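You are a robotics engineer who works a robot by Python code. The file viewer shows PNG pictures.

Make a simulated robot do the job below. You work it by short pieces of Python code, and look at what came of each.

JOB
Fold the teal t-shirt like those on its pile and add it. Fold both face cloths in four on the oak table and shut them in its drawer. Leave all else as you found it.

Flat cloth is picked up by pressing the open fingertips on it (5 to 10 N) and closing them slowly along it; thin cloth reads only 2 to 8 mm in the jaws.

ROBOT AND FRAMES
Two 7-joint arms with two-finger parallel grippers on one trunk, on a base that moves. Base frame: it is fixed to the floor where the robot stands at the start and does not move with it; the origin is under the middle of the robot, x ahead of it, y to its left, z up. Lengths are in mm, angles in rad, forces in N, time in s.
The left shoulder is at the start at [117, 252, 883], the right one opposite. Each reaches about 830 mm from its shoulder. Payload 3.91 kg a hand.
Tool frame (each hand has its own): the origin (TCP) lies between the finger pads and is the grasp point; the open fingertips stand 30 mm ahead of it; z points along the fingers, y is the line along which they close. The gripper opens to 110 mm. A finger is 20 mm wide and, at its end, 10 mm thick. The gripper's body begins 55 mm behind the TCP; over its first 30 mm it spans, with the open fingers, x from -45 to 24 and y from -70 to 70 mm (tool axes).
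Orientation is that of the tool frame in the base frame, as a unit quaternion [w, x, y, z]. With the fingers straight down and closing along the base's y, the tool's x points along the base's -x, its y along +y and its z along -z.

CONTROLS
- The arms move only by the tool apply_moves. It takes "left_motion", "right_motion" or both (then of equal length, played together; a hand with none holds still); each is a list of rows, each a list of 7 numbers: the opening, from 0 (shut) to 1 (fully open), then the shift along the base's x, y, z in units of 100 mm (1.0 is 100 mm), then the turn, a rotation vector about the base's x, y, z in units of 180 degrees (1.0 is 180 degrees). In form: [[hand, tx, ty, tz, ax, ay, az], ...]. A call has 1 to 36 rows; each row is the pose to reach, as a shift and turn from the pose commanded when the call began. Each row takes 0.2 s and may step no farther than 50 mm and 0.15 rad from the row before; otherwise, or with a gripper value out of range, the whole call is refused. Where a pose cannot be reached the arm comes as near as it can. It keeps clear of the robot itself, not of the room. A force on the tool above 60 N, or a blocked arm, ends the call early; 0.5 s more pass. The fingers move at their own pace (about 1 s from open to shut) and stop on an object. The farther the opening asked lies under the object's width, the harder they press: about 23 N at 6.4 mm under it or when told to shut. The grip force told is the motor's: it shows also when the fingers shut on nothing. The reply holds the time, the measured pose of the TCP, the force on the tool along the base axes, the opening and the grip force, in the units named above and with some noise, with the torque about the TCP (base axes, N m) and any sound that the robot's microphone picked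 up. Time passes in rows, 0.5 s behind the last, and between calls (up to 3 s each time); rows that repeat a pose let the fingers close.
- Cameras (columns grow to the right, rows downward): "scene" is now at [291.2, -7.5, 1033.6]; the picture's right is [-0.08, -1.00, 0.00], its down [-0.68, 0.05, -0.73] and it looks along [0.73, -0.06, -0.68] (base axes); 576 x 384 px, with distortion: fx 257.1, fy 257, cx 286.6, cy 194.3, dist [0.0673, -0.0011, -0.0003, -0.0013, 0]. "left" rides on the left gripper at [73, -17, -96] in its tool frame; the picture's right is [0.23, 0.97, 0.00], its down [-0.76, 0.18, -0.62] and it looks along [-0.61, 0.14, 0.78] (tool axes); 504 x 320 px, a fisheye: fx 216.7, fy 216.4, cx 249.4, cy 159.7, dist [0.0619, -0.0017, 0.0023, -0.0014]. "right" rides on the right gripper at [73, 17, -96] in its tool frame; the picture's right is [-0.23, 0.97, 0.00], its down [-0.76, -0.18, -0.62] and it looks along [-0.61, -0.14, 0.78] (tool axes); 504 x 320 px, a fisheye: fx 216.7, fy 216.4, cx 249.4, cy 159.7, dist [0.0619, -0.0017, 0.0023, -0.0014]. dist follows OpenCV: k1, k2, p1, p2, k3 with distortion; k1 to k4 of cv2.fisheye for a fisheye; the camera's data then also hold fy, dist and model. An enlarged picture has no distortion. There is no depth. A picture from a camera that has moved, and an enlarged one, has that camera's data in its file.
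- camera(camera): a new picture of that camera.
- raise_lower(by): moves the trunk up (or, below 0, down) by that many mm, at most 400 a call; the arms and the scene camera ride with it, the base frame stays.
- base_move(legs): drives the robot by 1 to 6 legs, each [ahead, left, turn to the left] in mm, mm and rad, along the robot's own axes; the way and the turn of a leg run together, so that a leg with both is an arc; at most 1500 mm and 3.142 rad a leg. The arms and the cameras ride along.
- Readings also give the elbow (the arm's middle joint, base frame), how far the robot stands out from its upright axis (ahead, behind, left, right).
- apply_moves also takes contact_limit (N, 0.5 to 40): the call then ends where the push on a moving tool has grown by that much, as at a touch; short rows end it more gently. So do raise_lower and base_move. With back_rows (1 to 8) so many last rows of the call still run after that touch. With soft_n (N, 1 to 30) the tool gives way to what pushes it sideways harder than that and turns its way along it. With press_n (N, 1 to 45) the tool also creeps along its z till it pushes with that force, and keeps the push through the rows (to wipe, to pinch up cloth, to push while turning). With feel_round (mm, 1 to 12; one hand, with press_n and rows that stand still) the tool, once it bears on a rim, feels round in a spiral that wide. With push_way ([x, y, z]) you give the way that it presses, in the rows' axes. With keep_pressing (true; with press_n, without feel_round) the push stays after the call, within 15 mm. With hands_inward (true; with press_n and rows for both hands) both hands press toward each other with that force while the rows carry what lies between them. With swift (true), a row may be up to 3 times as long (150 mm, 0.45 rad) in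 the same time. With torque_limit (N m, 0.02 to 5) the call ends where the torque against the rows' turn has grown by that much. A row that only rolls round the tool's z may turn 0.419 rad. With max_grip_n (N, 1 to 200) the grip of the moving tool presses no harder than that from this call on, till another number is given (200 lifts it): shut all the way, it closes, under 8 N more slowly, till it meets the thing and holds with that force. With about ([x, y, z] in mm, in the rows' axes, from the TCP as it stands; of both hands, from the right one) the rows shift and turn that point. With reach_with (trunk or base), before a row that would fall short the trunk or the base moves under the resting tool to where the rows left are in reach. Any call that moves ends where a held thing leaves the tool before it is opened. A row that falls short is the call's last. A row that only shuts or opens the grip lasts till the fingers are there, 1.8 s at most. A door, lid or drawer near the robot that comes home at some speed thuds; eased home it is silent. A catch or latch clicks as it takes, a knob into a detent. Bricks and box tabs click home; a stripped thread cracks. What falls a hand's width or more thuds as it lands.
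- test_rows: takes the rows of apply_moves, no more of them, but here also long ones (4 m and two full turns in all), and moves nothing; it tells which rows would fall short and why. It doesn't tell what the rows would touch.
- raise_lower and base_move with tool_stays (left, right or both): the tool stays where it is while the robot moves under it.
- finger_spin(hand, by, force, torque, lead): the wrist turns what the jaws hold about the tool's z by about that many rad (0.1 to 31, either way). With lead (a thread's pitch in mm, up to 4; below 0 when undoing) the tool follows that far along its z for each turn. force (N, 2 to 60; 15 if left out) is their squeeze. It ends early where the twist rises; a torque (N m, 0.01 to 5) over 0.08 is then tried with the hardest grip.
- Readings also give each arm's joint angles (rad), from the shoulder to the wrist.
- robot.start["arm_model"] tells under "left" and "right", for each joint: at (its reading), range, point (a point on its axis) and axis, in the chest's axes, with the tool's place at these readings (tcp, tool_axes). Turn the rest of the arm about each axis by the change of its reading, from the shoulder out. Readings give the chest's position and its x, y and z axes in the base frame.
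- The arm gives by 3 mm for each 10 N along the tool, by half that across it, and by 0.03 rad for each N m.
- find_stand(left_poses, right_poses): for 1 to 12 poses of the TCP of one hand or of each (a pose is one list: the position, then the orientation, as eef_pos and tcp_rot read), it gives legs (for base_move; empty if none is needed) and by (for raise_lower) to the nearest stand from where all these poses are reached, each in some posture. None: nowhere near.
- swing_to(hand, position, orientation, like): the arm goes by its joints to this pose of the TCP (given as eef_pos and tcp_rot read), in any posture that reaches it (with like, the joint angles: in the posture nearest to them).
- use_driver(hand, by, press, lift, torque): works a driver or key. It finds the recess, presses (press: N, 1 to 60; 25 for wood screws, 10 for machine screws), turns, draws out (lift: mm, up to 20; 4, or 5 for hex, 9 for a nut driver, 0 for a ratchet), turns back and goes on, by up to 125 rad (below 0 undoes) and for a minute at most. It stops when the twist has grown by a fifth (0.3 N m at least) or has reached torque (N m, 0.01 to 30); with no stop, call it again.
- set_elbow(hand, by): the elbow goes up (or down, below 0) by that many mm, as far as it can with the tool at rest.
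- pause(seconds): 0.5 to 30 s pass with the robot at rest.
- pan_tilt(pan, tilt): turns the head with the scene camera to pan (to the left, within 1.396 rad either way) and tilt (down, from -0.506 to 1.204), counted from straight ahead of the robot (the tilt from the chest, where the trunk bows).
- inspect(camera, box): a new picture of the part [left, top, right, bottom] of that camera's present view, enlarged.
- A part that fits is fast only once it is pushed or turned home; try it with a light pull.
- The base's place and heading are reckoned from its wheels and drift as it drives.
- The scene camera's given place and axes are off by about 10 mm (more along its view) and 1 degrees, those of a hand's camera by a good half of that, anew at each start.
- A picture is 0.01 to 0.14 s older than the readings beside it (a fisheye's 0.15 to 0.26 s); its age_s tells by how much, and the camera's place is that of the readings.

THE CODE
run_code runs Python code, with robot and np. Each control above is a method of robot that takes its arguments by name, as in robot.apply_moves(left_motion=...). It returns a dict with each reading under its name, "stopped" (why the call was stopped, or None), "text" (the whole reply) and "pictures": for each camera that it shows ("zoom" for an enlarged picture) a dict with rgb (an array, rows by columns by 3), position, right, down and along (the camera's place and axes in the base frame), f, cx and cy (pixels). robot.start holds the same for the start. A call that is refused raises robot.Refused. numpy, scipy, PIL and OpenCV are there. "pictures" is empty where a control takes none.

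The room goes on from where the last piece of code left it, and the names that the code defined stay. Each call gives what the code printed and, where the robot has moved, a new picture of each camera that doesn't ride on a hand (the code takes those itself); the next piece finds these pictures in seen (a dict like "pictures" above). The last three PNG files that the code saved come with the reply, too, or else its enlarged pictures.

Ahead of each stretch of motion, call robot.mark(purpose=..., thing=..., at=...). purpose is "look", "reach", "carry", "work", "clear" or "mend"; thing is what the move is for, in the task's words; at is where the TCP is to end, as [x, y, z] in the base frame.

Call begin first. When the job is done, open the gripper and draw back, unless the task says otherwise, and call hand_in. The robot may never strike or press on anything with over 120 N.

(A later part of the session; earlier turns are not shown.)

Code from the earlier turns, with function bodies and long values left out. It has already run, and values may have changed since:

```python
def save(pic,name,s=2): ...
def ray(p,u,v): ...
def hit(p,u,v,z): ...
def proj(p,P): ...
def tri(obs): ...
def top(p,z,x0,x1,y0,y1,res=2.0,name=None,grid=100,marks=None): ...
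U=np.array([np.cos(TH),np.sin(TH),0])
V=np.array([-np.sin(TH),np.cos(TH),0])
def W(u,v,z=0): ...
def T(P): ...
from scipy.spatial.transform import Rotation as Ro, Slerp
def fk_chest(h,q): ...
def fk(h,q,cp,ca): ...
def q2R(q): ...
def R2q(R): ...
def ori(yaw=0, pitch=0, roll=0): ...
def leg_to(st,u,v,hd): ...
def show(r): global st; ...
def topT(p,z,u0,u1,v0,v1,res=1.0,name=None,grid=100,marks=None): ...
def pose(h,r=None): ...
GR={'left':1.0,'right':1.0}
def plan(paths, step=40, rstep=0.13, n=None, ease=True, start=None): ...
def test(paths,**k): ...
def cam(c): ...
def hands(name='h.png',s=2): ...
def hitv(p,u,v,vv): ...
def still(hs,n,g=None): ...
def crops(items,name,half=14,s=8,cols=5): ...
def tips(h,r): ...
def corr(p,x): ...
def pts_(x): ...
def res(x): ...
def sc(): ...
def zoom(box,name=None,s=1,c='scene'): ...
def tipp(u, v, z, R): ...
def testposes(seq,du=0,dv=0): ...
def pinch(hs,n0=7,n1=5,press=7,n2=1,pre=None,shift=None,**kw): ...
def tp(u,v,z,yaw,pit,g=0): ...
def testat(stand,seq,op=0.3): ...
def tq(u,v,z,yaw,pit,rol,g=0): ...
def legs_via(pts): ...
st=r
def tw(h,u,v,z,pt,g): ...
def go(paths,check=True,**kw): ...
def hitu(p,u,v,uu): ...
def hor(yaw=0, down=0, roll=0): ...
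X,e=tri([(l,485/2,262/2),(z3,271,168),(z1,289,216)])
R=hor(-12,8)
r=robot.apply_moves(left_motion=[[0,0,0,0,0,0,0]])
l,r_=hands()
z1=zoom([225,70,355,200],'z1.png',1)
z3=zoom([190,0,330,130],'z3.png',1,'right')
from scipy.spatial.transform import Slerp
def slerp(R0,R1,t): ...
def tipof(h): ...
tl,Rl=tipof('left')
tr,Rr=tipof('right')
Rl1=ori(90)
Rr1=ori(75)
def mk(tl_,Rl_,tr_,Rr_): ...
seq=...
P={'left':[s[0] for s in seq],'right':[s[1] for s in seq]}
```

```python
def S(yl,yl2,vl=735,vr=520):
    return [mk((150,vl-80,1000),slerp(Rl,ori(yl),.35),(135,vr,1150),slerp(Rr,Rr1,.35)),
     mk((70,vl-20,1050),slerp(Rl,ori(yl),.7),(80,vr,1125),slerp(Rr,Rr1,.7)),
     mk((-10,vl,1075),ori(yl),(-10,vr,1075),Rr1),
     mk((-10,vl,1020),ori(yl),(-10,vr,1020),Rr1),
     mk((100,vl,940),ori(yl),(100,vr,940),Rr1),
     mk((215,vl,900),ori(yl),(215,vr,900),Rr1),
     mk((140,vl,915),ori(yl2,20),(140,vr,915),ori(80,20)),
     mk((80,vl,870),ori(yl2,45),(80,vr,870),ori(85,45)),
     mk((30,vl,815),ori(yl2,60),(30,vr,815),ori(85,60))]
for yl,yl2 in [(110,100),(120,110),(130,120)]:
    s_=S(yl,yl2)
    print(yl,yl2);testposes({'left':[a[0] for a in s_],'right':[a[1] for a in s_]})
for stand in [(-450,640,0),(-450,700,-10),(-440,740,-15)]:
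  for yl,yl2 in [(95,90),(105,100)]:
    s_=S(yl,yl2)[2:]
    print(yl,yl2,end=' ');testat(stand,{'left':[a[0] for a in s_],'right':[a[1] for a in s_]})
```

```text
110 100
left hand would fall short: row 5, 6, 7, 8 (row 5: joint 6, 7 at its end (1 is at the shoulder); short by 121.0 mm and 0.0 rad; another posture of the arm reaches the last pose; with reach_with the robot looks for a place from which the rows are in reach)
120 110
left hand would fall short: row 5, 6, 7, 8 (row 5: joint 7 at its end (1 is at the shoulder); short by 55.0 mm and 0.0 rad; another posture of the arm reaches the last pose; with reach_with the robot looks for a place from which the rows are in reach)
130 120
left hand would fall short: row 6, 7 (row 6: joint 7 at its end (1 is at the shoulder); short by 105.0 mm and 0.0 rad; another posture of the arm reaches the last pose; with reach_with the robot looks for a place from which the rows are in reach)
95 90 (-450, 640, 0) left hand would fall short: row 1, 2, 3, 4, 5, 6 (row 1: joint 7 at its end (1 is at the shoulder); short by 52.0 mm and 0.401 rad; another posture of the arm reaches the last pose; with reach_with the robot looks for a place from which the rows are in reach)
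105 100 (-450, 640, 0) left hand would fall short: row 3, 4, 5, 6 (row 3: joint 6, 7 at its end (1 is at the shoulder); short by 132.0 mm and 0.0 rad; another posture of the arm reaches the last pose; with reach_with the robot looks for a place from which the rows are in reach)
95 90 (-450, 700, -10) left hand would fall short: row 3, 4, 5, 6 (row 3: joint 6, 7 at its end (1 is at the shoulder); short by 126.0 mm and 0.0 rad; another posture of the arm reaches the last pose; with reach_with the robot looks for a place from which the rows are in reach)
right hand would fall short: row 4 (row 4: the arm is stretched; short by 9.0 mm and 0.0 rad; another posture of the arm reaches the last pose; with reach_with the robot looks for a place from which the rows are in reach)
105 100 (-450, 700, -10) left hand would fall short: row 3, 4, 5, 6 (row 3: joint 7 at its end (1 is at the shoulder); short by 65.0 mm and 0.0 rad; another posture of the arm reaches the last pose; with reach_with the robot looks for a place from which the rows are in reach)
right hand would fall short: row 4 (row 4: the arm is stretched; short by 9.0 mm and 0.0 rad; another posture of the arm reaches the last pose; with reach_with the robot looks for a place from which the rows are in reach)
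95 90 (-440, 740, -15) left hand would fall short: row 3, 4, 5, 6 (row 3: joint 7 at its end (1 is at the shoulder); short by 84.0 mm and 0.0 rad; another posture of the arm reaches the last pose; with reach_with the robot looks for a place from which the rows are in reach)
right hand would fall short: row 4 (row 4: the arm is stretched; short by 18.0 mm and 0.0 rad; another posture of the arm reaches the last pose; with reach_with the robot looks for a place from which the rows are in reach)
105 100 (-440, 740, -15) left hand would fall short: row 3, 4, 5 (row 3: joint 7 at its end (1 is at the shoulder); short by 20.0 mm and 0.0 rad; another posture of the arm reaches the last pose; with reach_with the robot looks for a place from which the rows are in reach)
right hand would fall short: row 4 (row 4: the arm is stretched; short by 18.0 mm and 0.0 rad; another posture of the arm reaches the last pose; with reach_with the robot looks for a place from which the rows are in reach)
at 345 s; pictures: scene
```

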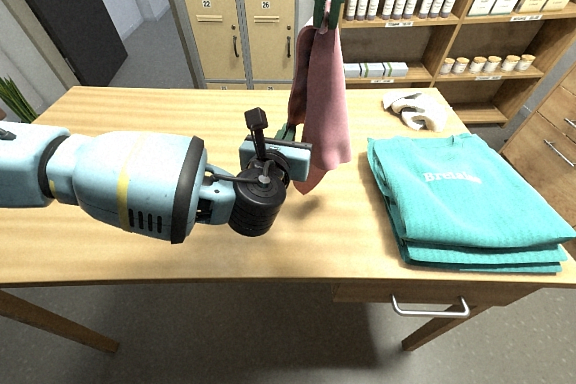

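```python
def S(A,vl=735,vr=520):
    return [mk((150,vl-80,1000),slerp(Rl,ori(*A[0]),.4),(135,vr,1150),slerp(Rr,Rr1,.35)),
     mk((70,vl-20,1050),slerp(Rl,ori(*A[0]),.75),(80,vr,1125),slerp(Rr,Rr1,.7)),
     mk((-15,vl,1075),ori(*A[0]),(-15,vr,1075),Rr1),
     mk((-15,vl,1020),ori(*A[0]),(-15,vr,1020),Rr1),
     mk((100,vl,940),ori(*A[1]),(100,vr,940),ori(80,10)),
     mk((215,vl,900),ori(*A[2]),(215,vr,900),ori(80,20)),
     mk((140,vl,915),ori(*A[3]),(140,vr,915),ori(80,30)),
     mk((80,vl,870),ori(*A[4]),(80,vr,870),ori(85,45)),
     mk((30,vl,815),ori(*A[5]),(30,vr,815),ori(85,55))]
for A in [[(110,15),(110,40),(110,50),(110,50),(105,55),(100,60)],[(110,15),(120,35),(125,50),(115,50),(110,55),(100,60)],[(105,20),(105,50),(105,65),(105,60),(100,60),(95,60)],[(115,10),(130,20),(140,30),(130,35),(115,50),(100,60)]]:
    s_=S(A)
    print(A);testposes({'left':[a[0] for a in s_],'right':[a[1] for a in s_]})
```

```text
[(110, 15), (110, 40), (110, 50), (110, 50), (105, 55), (100, 60)]
every row is in reach
[(110, 15), (120, 35), (125, 50), (115, 50), (110, 55), (100, 60)]
every row is in reach
[(105, 20), (105, 50), (105, 65), (105, 60), (100, 60), (95, 60)]
every row is in reach
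[(115, 10), (130, 20), (140, 30), (130, 35), (115, 50), (100, 60)]
every row is in reach
at 345 s; pictures: scene
```

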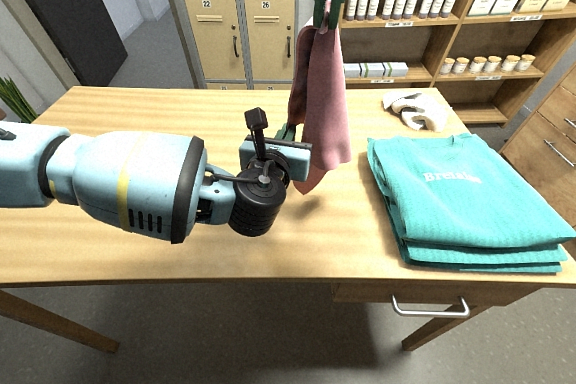

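```python
A=[(108,18),(110,40),(110,50),(110,50),(105,55),(100,60)]
s_=S(A,732,520)[:3]
s_[2]=mk((0,732,1085),ori(*A[0]),(0,520,1085),Rr1)
robot.mark(purpose='work',thing='pink face cloth',at=list(W(*s_[2][0][0])))
r=go({'left':[a[0] for a in s_],'right':[a[1] for a in s_]},rstep=0.11)
p=sc();save(p,'s.png');l,r_=hands()
```

```text
t 349.5 stop None base [-419.8  554.9] 0.019 chest z 1141.3 out [480.0, 290.0, 530.0, 400.0]
  left [  -9.  732. 1114.] F [-0.3, 0.5, -0.3] w 3.1 g 23.1 elb [-143.2 1029.1 1256.1] q [2.56, 0.8, -1.57, 2.21, 1.77, -1.6, -3.01]
  right [  -0.1  519.6 1116. ] F [0.0, -1.0, -0.8] w 6.4 g 4.7 elb [ -43.   222.3 1234. ] q [2.35, 0.35, -1.39, 1.79, 1.92, -1.77, 0.21]
  >> ["left joints allow a turn about the tool's z of: [0.0, -6.109]", "right joints allow a turn about the tool's z of: [3.142, -3.142]", 'stops so far: 1']
at 352 s; pictures: scene, s.png, h.png
```

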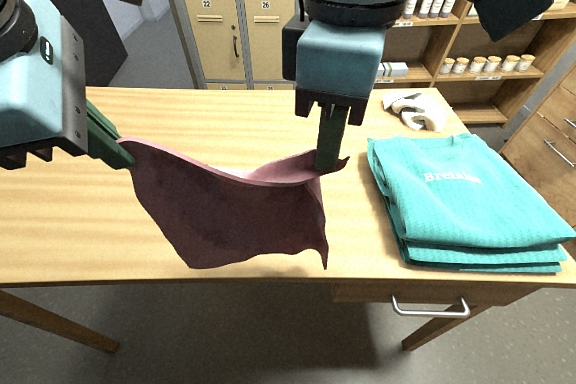

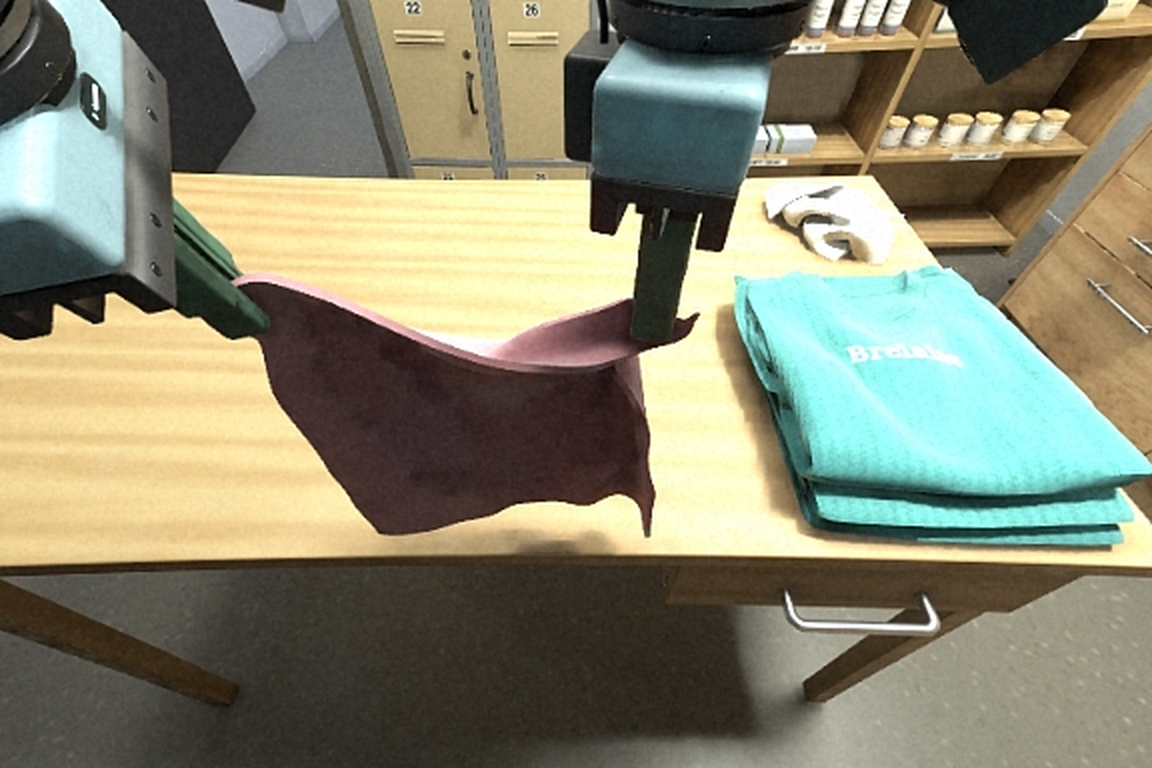

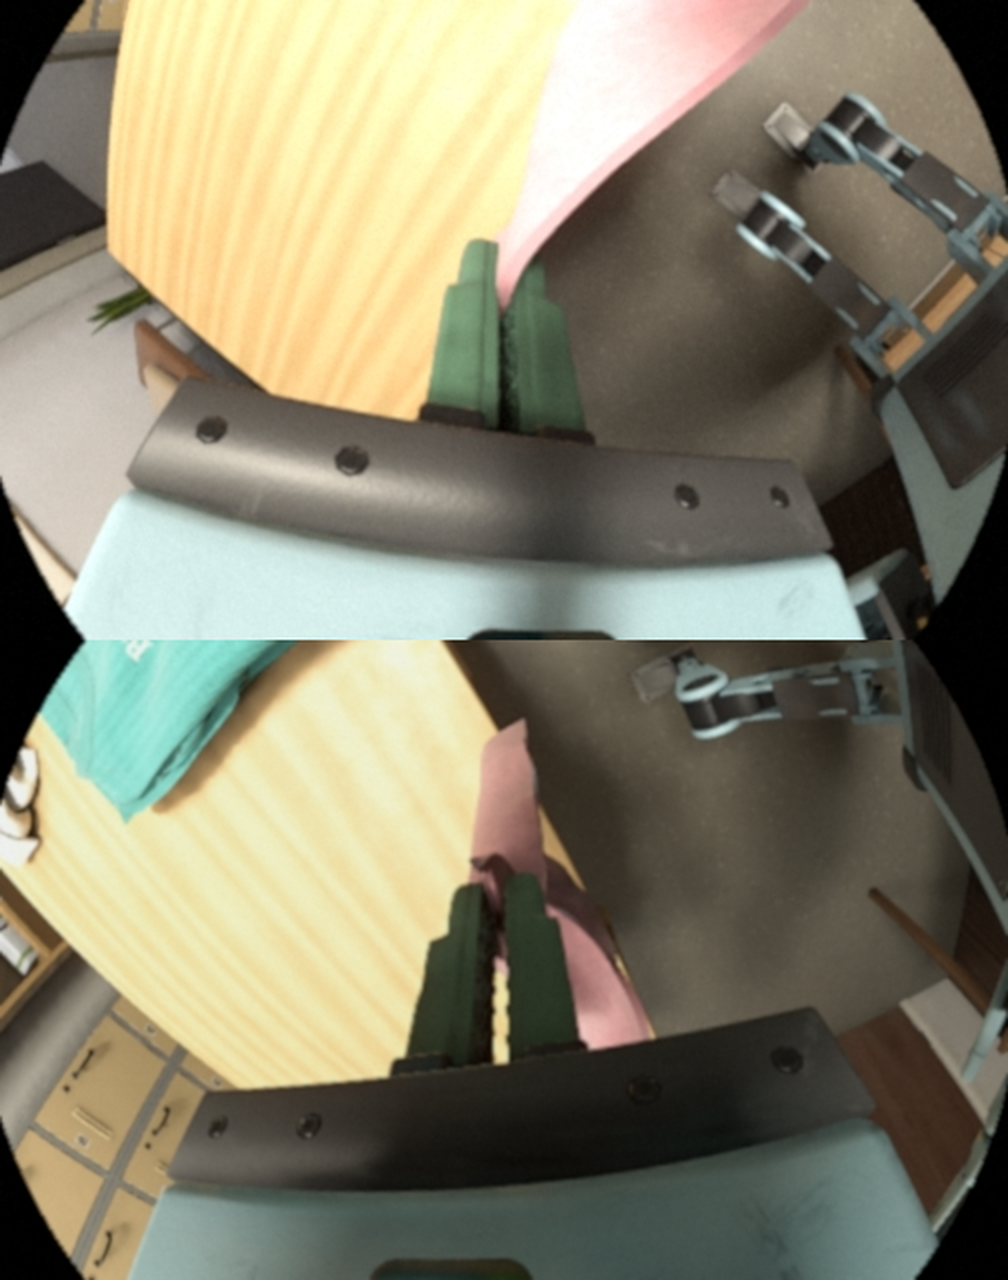

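```python
vl,vr=742,517
s_=[mk((-38,vl,1060),ori(110,12),(-38,vr,1060),Rr1),
    mk((-30,vl,1025),ori(110,18),(-30,vr,1025),Rr1),
    mk((100,vl,955),ori(112,40),(100,vr,955),ori(78,8)),
    mk((205,vl,905),ori(112,50),(205,vr,905),ori(80,15))]
P={'left':[a[0] for a in s_],'right':[a[1] for a in s_]}
robot.mark(purpose='work',thing='pink face cloth',at=list(W(*s_[-1][0][0])))
r=go(P,step=25,rstep=0.1)
p=sc();save(p,'s.png');l,r_=hands()
topT(p,803,-60,340,420,860,0.5,'t.png',50)
```

```text
t 356.6 stop None base [-419.9  554.9] 0.019 chest z 1141.7 out [660.0, 290.0, 520.0, 370.0]
  left [182.  741.6 923.1] F [-0.6, -0.3, -0.1] w 3.1 g 22.7 elb [ -92.  1007.4 1135.2] q [2.09, 0.71, -1.9, 1.94, 0.56, -1.12, -2.76]
  right [197.  517.4 933.7] F [0.6, 0.9, -0.4] w 6.4 g 5.1 elb [ -19.6  258.5 1137.9] q [2.07, 0.24, -1.66, 1.32, 1.38, -1.38, -0.27]
  >> ["left joints allow a turn about the tool's z of: [0.698, -6.283]", "right joints allow a turn about the tool's z of: [3.316, -2.618]", 'stops so far: 1']
at 357 s; pictures: scene, s.png, h.png, t.png
```

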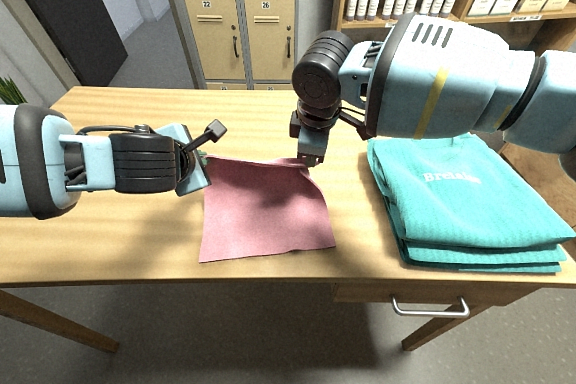

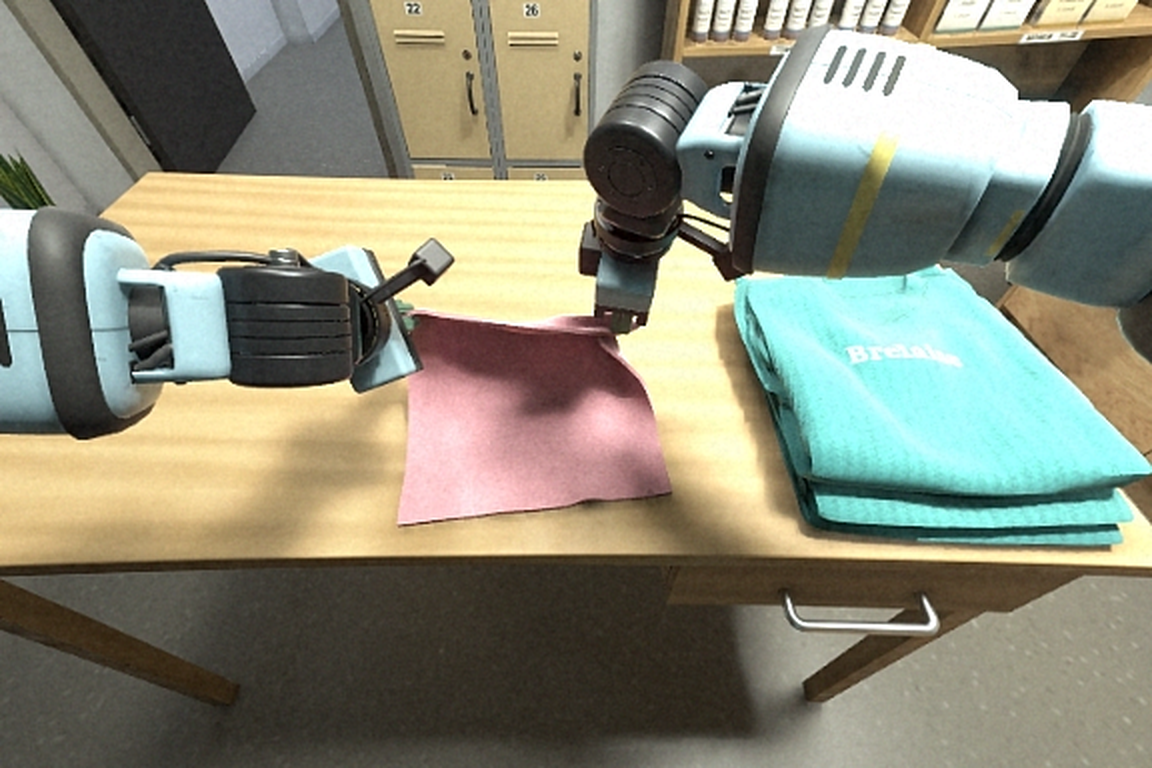

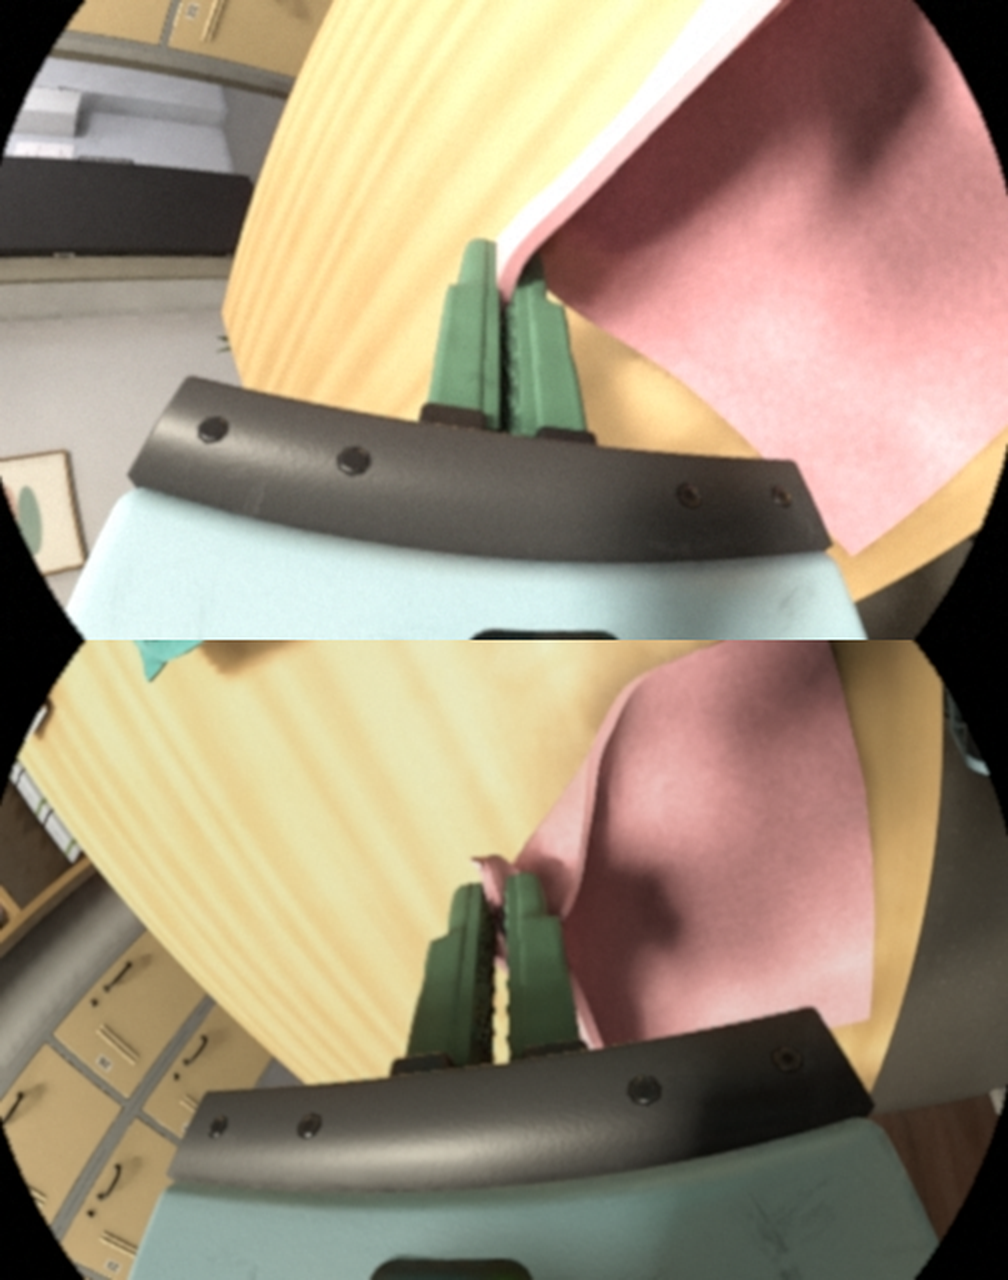

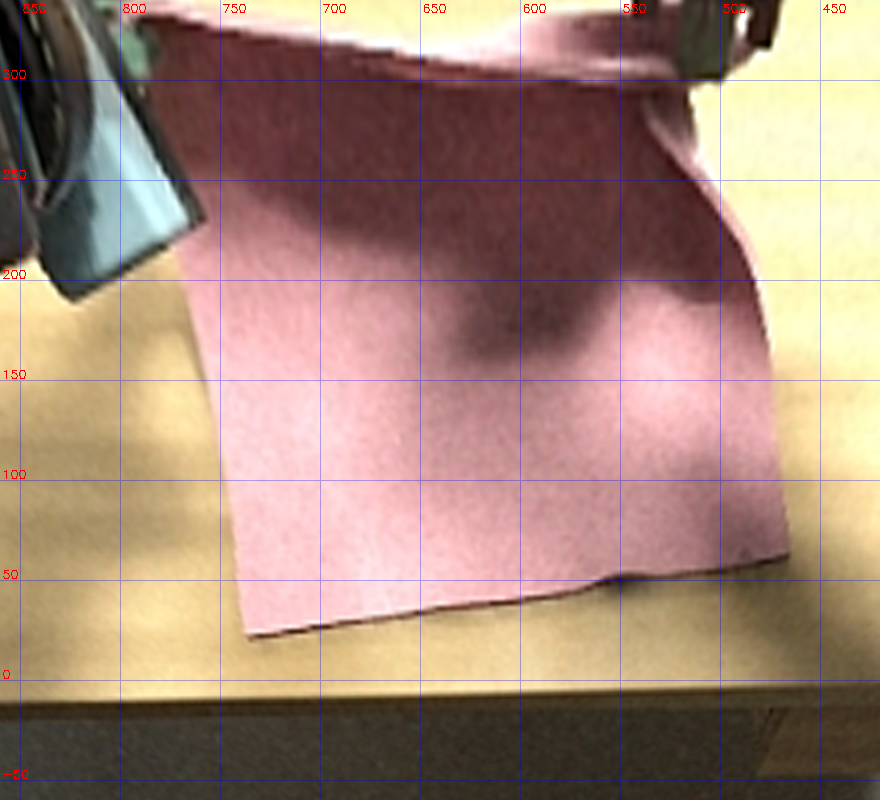

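```python
s_=[mk((150,738,908),ori(112,50),(180,509,908),ori(75,15)),
    mk((97,731,872),ori(108,54),(130,501,872),ori(68,15)),
    mk((64,727,838),ori(104,56),(96,497,838),ori(62,15)),
    mk((50,725,820),ori(102,58),(84,495,818),ori(60,15))]
P={'left':[a[0] for a in s_],'right':[a[1] for a in s_]}
robot.mark(purpose='work',thing='pink face cloth',at=list(W(*s_[-1][0][0])))
r=go(P,step=22,rstep=0.1)
p=sc();l,r_=hands()
z1=zoom([170,170,370,300],'z1.png',2)
topT(z1,806,-40,260,430,800,0.4,'t.png',50)
```

```text
t 359.4 stop None base [-419.8  554.9] 0.019 chest z 1140.3 out [540.0, 290.0, 520.0, 430.0]
  left [ 24.2 724.4 836.8] F [-0.3, -1.5, -0.6] w 3.1 g 22.7 elb [ -99.3 1004.3 1061. ] q [1.85, 0.69, -2.14, 2.34, -0.04, -1.56, -2.51]
  right [ 75.9 495.2 847.6] F [0.1, 2.2, -0.5] w 6.6 g 5.7 elb [ -35.1  199.7 1094.1] q [1.95, 0.42, -1.76, 1.85, 1.15, -1.36, 0.47]
  >> ["left joints allow a turn about the tool's z of: [0.873, -6.283]", "right joints allow a turn about the tool's z of: [3.142, -3.491]", 'stops so far: 1']
at 359 s; pictures: scene, h.png, z1.png, t.png
```

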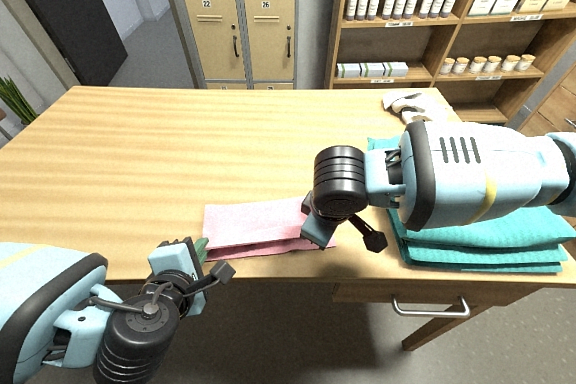

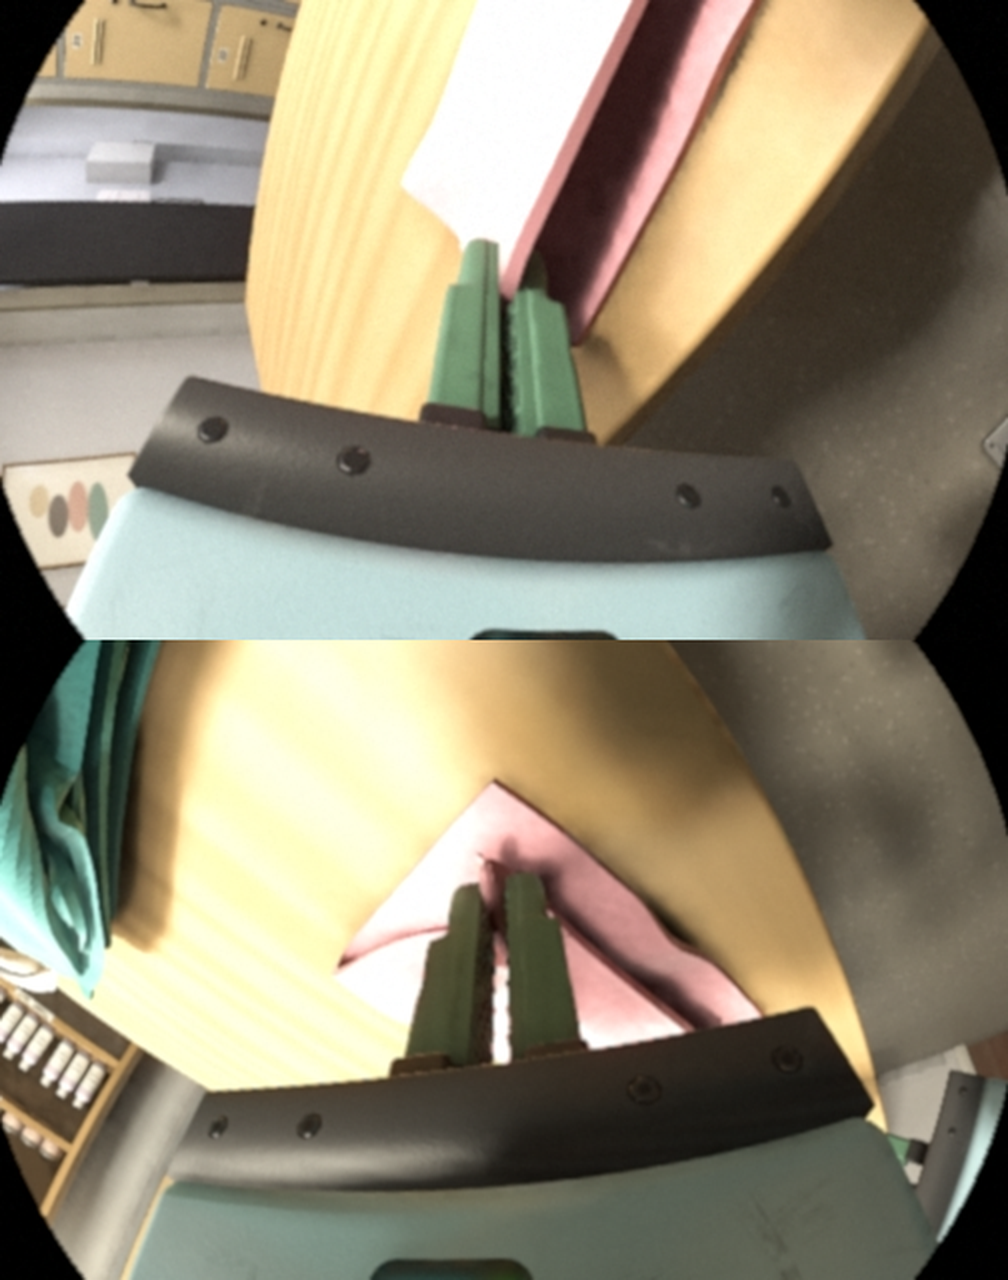

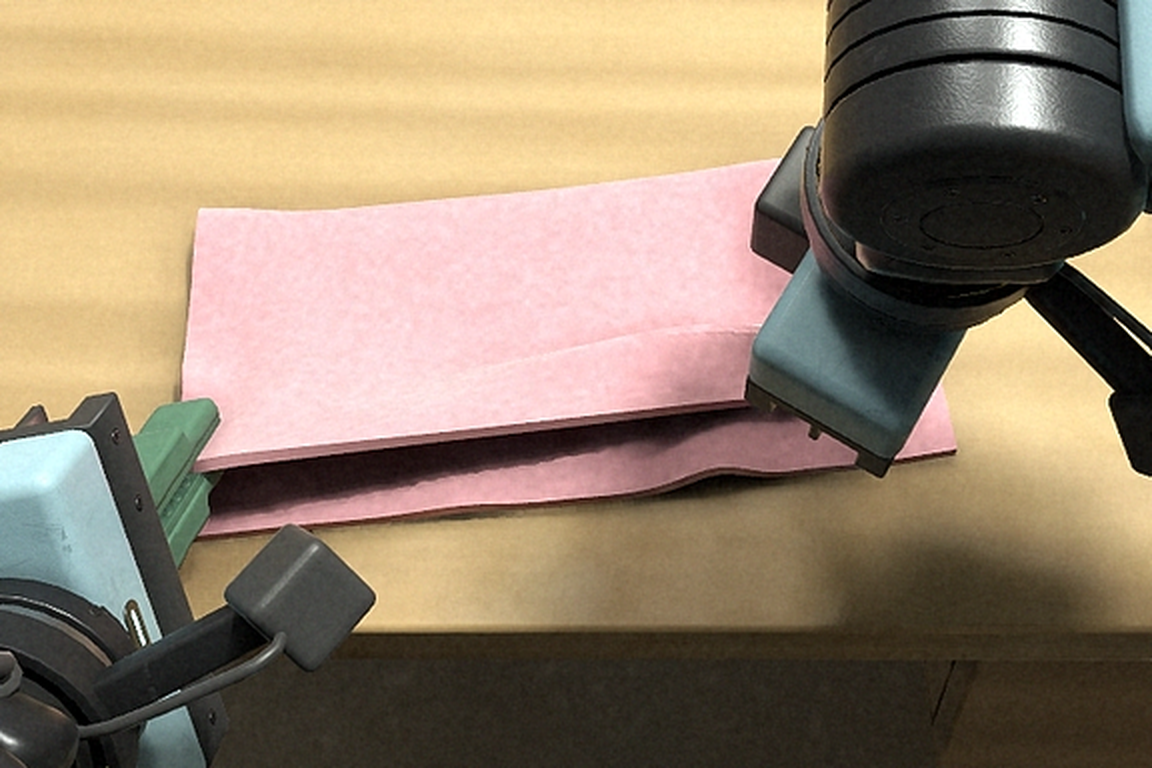

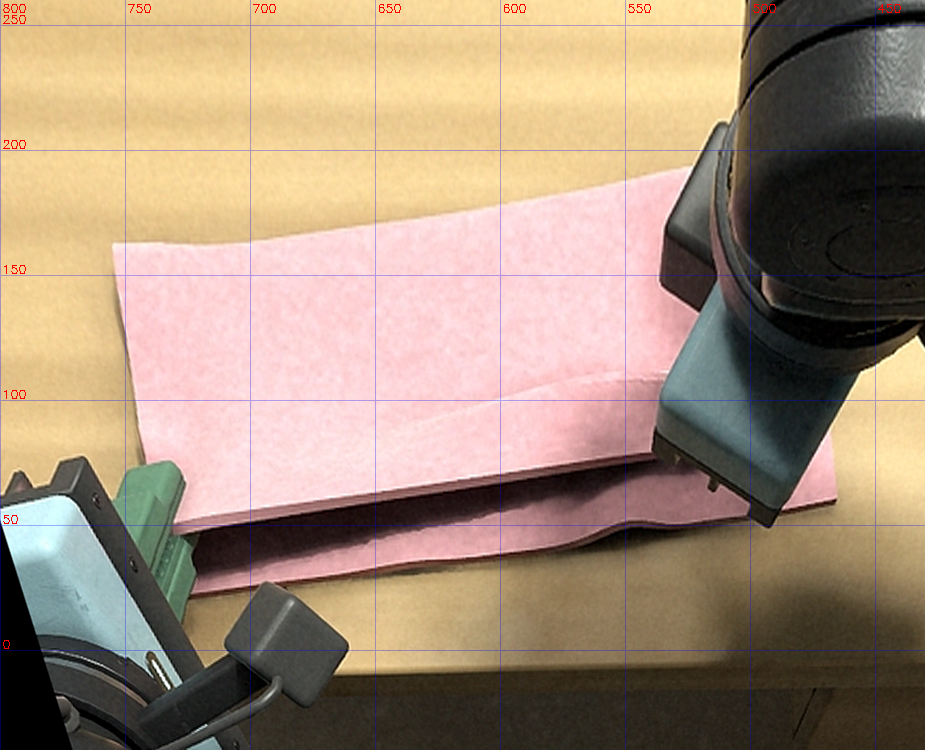

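```python
print('P3',T(hit(r_,496/2,(781-640)/2,804)),'foldR',T(hit(r_,337/2,(970-640)/2,808)))
for z in (812,818,824): print('P2',T(hit(r_,482/2,(857-640)/2,z)))
print('foldL',T(hit(l,403/2,186/2,808)),'P4',T(hit(l,585/2,343/2,804)))
for z in (820,828,834): print('edge',T(hit(z1,600/2,420/2,z)),T(hit(z1,220/2,462/2,z)))
z3=zoom([170,40,330,200],'z3.png',2,'right')
```

```text
P3 [ 62.4 466.3 804. ] foldR [197.4 484.8 808. ]
P2 [ 81.5 481.5 812. ]
P2 [ 77.3 479.3 818. ]
P2 [ 73.2 477.2 824. ]
foldL [151.5 754.8 808. ] P4 [ 13.9 729.7 804. ]
edge [ 61.2 589.6 820. ] [ 42.4 717.1 820. ]
edge [ 56.5 589.1 828. ] [ 38.  714.4 828. ]
edge [ 53.  588.7 834. ] [ 34.8 712.3 834. ]
at 359 s; pictures: z3.png
```

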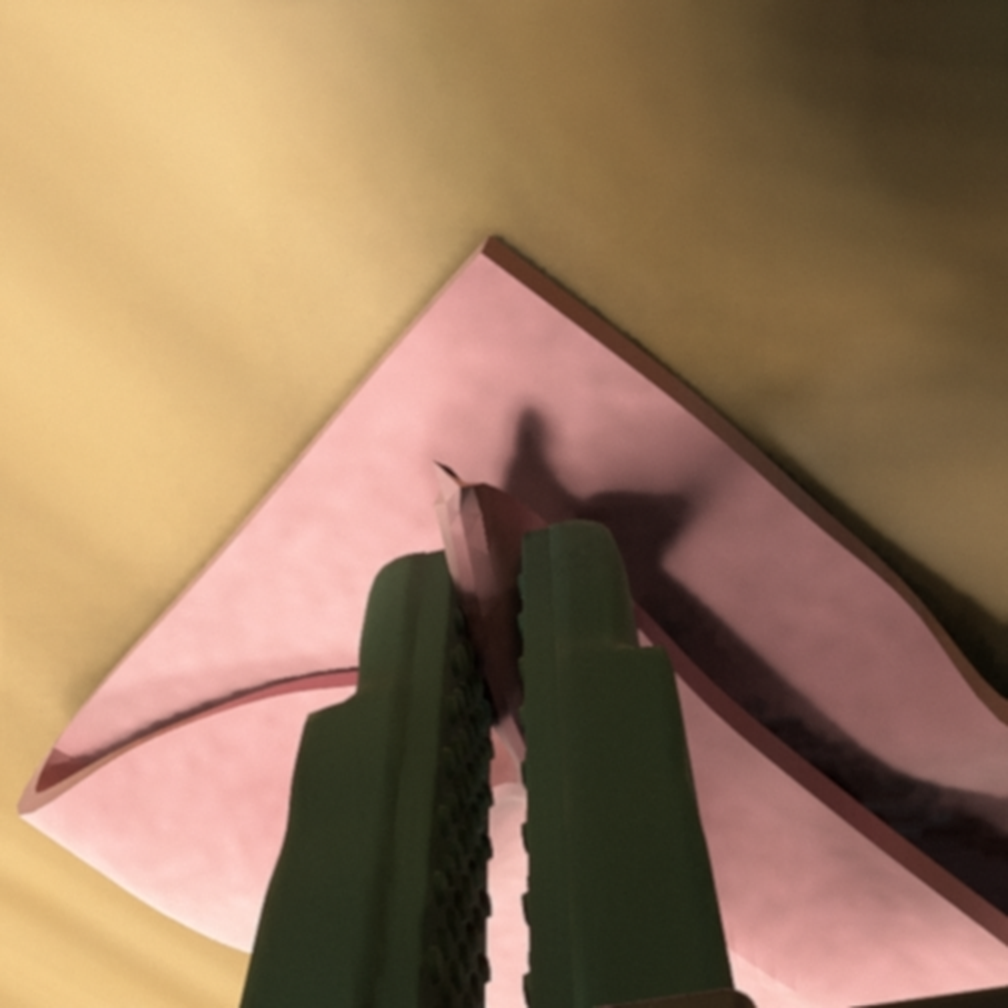

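```python
Rl_,Rr_=ori(102,58),ori(60,15)
s_=[mk((41,724,818),Rl_,(74,489,815),Rr_)]
r=go({'left':[a[0] for a in s_],'right':[a[1] for a in s_]},n=2)
robot.mark(purpose='clear',thing='pink face cloth',at=list(W(20,720,920)))
r=go({'left':[(tipp(41,724,820,Rl_),Rl_,14)],'right':[(tipp(74,489,817,Rr_),Rr_,26)]},n=2,quiet=True)
P={'left':[(tipp(8,727,838,Rl_),Rl_,18),(tipp(10,735,885,ori(120,40)),ori(120,40),50),((70,700,930),ori(170,8),100)],
   'right':[(tipp(72,488,850,Rr_),Rr_,30),(tipp(55,450,900,ori(70,20)),ori(70,20),40),((10,380,980),ori(85,30),60)]}
r=go(P,step=30)
p=sc()
z1=zoom([170,170,370,300],'z1.png',2)
topT(z1,806,-40,260,430,800,0.4,'t.png',50)
```

```text
t 360.1 stop None base [-419.9  554.9] 0.019 chest z 1140.3 out [530.0, 290.0, 520.0, 430.0]
  left [ 15.6 723.6 833.6] F [-0.1, -4.1, -0.4] w 3.1 g 23.2 elb [ -99.4 1004.2 1058. ] q [1.84, 0.69, -2.15, 2.35, -0.04, -1.57, -2.5]
  right [ 66.3 490.4 843.3] F [0.0, 4.7, -0.1] w 6.8 g 6.5 elb [ -38.3  191.8 1090.9] q [1.94, 0.44, -1.76, 1.88, 1.14, -1.36, 0.48]
  >> ["left joints allow a turn about the tool's z of: [0.873, -6.283]", "right joints allow a turn about the tool's z of: [3.142, -3.665]", 'stops so far: 1']
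Traceback (most recent call last):
  File "code103", line 8, in <module>
    r=go(P,step=30)
  File "code86", line 7, in go
    if 'every row is in reach' not in t: raise RuntimeError(t)
                                         ^^^^^^^^^^^^^^^^^^^^^
RuntimeError: left hand would fall short: row 4, 5, 6, 7 (row 4: joint 4 at its end (1 is at the shoulder); short by 11.0 mm and 0.07 rad; another posture of the arm reaches the last pose; with reach_with the robot looks for a place from which the rows are in reach)
at 361 s; pictures: scene
```

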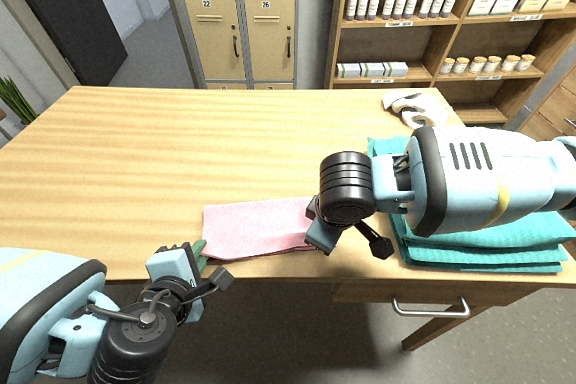

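```python
P={'left':[(tipp(22,752,826,ori(106,52)),ori(106,52),18),(tipp(25,775,875,ori(125,35)),ori(125,35),50),((70,730,930),ori(170,8),100)],
   'right':[(tipp(72,488,850,Rr_),Rr_,30),(tipp(55,450,900,ori(70,20)),ori(70,20),40),((20,380,980),ori(85,25),60)]}
r=go(P,step=30)
p=sc()
z1=zoom([170,170,370,300],'z1.png',2)
topT(z1,806,-40,260,430,800,0.4,'t.png',50)
```

```text
t 364.5 stop None base [-419.9  554.9] 0.019 chest z 1139.2 out [580.0, 290.0, 510.0, 550.0]
  left [ 71.  730.2 930.4] F [0.1, 0.8, -0.3] w 100.1 g 0.1 elb [ -92.  1006.2 1138.1] q [2.09, 0.71, -1.66, 1.94, 1.45, -1.46, -2.09]
  right [ 19.6 379.8 980.4] F [0.1, 0.1, -0.7] w 60.9 g 0.0 elb [-108.6   76.1 1172.2] q [2.24, 0.85, -1.69, 2.36, 1.24, -1.48, 0.06]
  >> ["left joints allow a turn about the tool's z of: [0.873, -5.061]", "right joints allow a turn about the tool's z of: [2.967, -3.142]", 'stops so far: 1']
at 365 s; pictures: scene, z1.png, t.png
```

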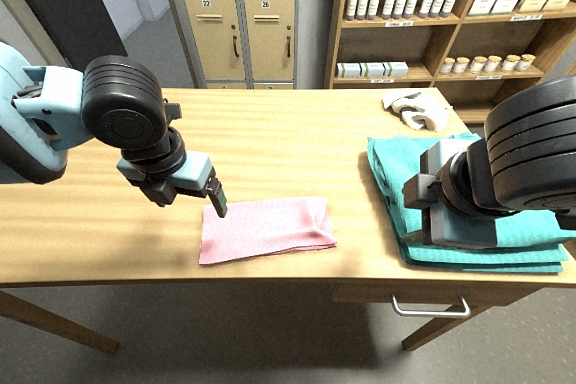

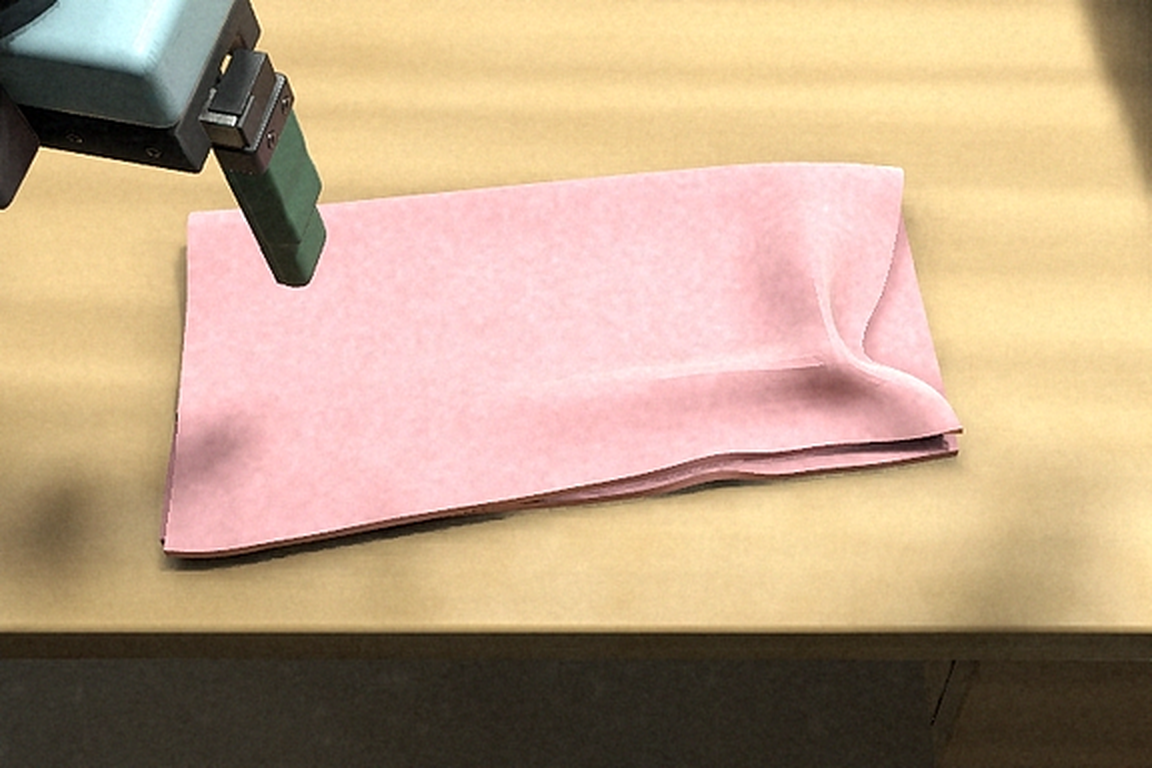

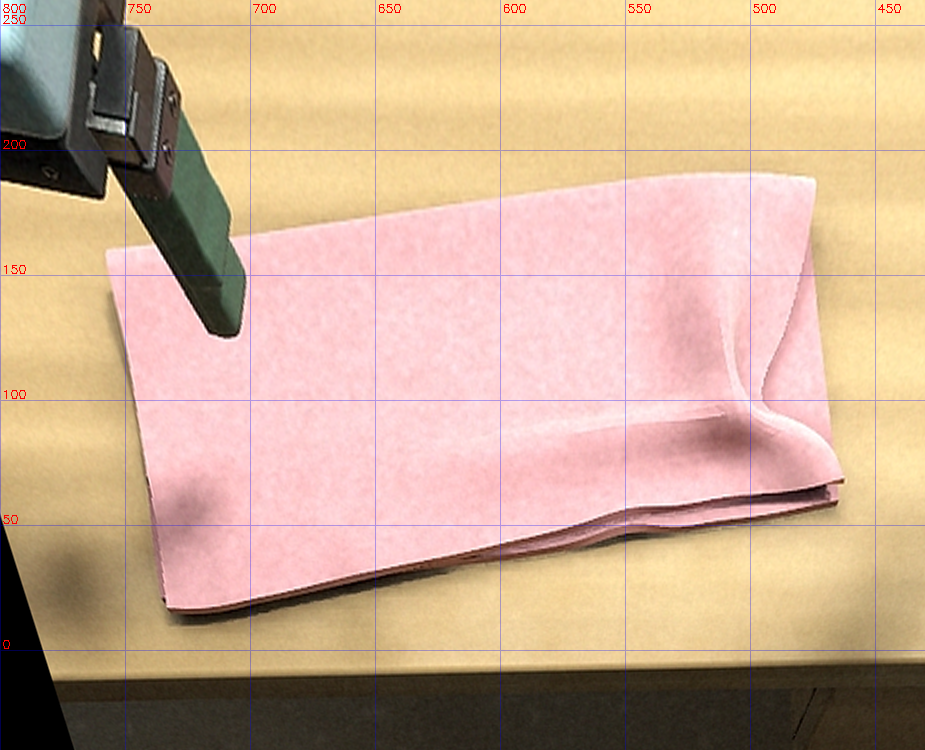

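```python
robot.mark(purpose='reach',thing='pink face cloth',at=list(W(106,607,834)))
r=go({'left':[((100,630,875),ori(184,2),110),((106,607,837),ori(187.4),110)]},step=35)
t0=np.array(r['left_ft_torque']);f0=np.array(r['left_contact_force'])
r=robot.apply_moves(**still(['left'],6),press_n=5,keep_pressing=True);show(r)
dt=np.array(r['left_ft_torque'])-t0;print('torque u,v',dt@U,dt@V,np.array(r['left_contact_force'])-f0)
l=cam('left');save(l,'l.png')
```

```text
t 366.3 stop None base [-419.9  555. ] 0.019 chest z 1141.1 out [630.0, 290.0, 380.0, 550.0]
  left [104.9 607.2 836.4] F [0.0, 0.5, -0.4] w 109.8 g 0.0 elb [ -36.1  875.1 1081.9] q [1.9, 0.28, -1.69, 1.46, 1.45, -1.4, -1.83]
  right [ 19.6 380.4 980.7] F [0.0, 0.1, -0.8] w 60.9 g 0.0 elb [-108.5   76.3 1173. ] q [2.23, 0.85, -1.7, 2.36, 1.23, -1.48, 0.06]
  >> ["left joints allow a turn about the tool's z of: [1.047, -4.887]", 'stops so far: 1']
t 367.7 stop None base [-419.9  554.9] 0.019 chest z 1141.2 out [630.0, 290.0, 380.0, 550.0]
  left [105.1 607.1 832.6] F [-0.6, 1.0, 5.3] w 109.8 g 0.1 elb [ -37.   875.1 1079.9] q [1.9, 0.28, -1.69, 1.46, 1.44, -1.4, -1.84]
  right [ 19.4 380.3 980.5] F [-0.2, 0.1, -0.7] w 60.9 g 0.0 elb [-108.5   76.3 1173. ] q [2.23, 0.85, -1.7, 2.36, 1.23, -1.48, 0.07]
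  >> ["left joints allow a turn about the tool's z of: [1.047, -4.887]", 'stops so far: 1']
torque u,v 0.13550810801129862 0.03517886671281821 [-0.6  0.5  5.7]
at 368 s; pictures: scene, l.png
```

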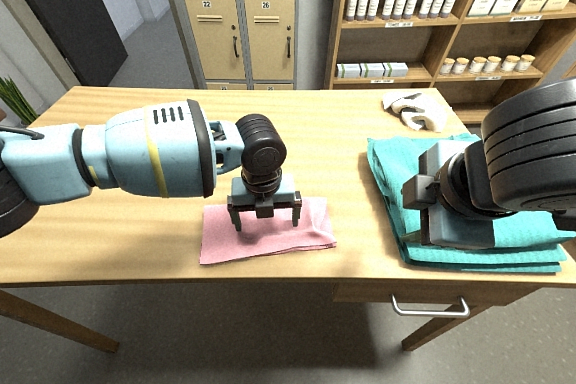

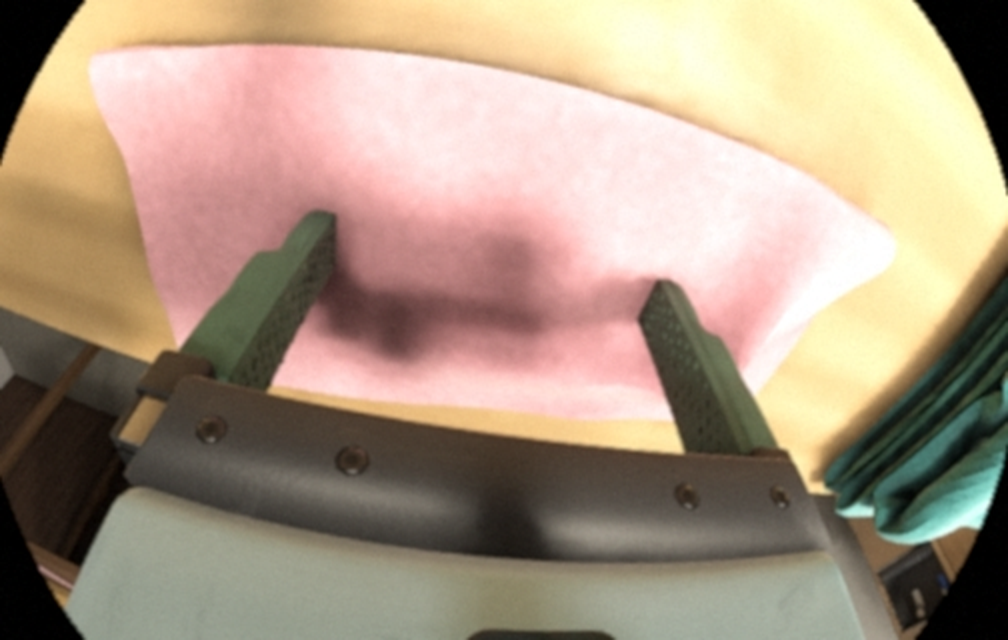

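```python
robot.mark(purpose='work',thing='pink face cloth',at=list(W(94,530,833)))
z=T(pose('left')[0])[2]
r=go({'left':[((103,578,z),ori(220),110)]},n=8,ease=False,press_n=4.5,keep_pressing=True)
p=sc();l=cam('left');save(l,'l.png')
z1=zoom([170,150,370,300],'z1.png',2)
```

```text
t 369.8 stop None base [-419.9  554.9] 0.019 chest z 1141.2 out [600.0, 290.0, 360.0, 550.0]
  left [103.3 578.1 832.7] F [-0.3, 1.6, 5.7] w 109.8 g 0.1 elb [ -34.6  849.7 1069.9] q [1.86, 0.2, -1.65, 1.4, 1.41, -1.44, -1.24]
  right [ 19.4 380.2 980.7] F [0.0, 0.0, -0.8] w 60.9 g 0.0 elb [-108.5   76.3 1173. ] q [2.23, 0.85, -1.7, 2.36, 1.23, -1.48, 0.07]
  >> ["left joints allow a turn about the tool's z of: [1.745, -4.538]", 'stops so far: 1']
at 370 s; pictures: scene, l.png, z1.png
```

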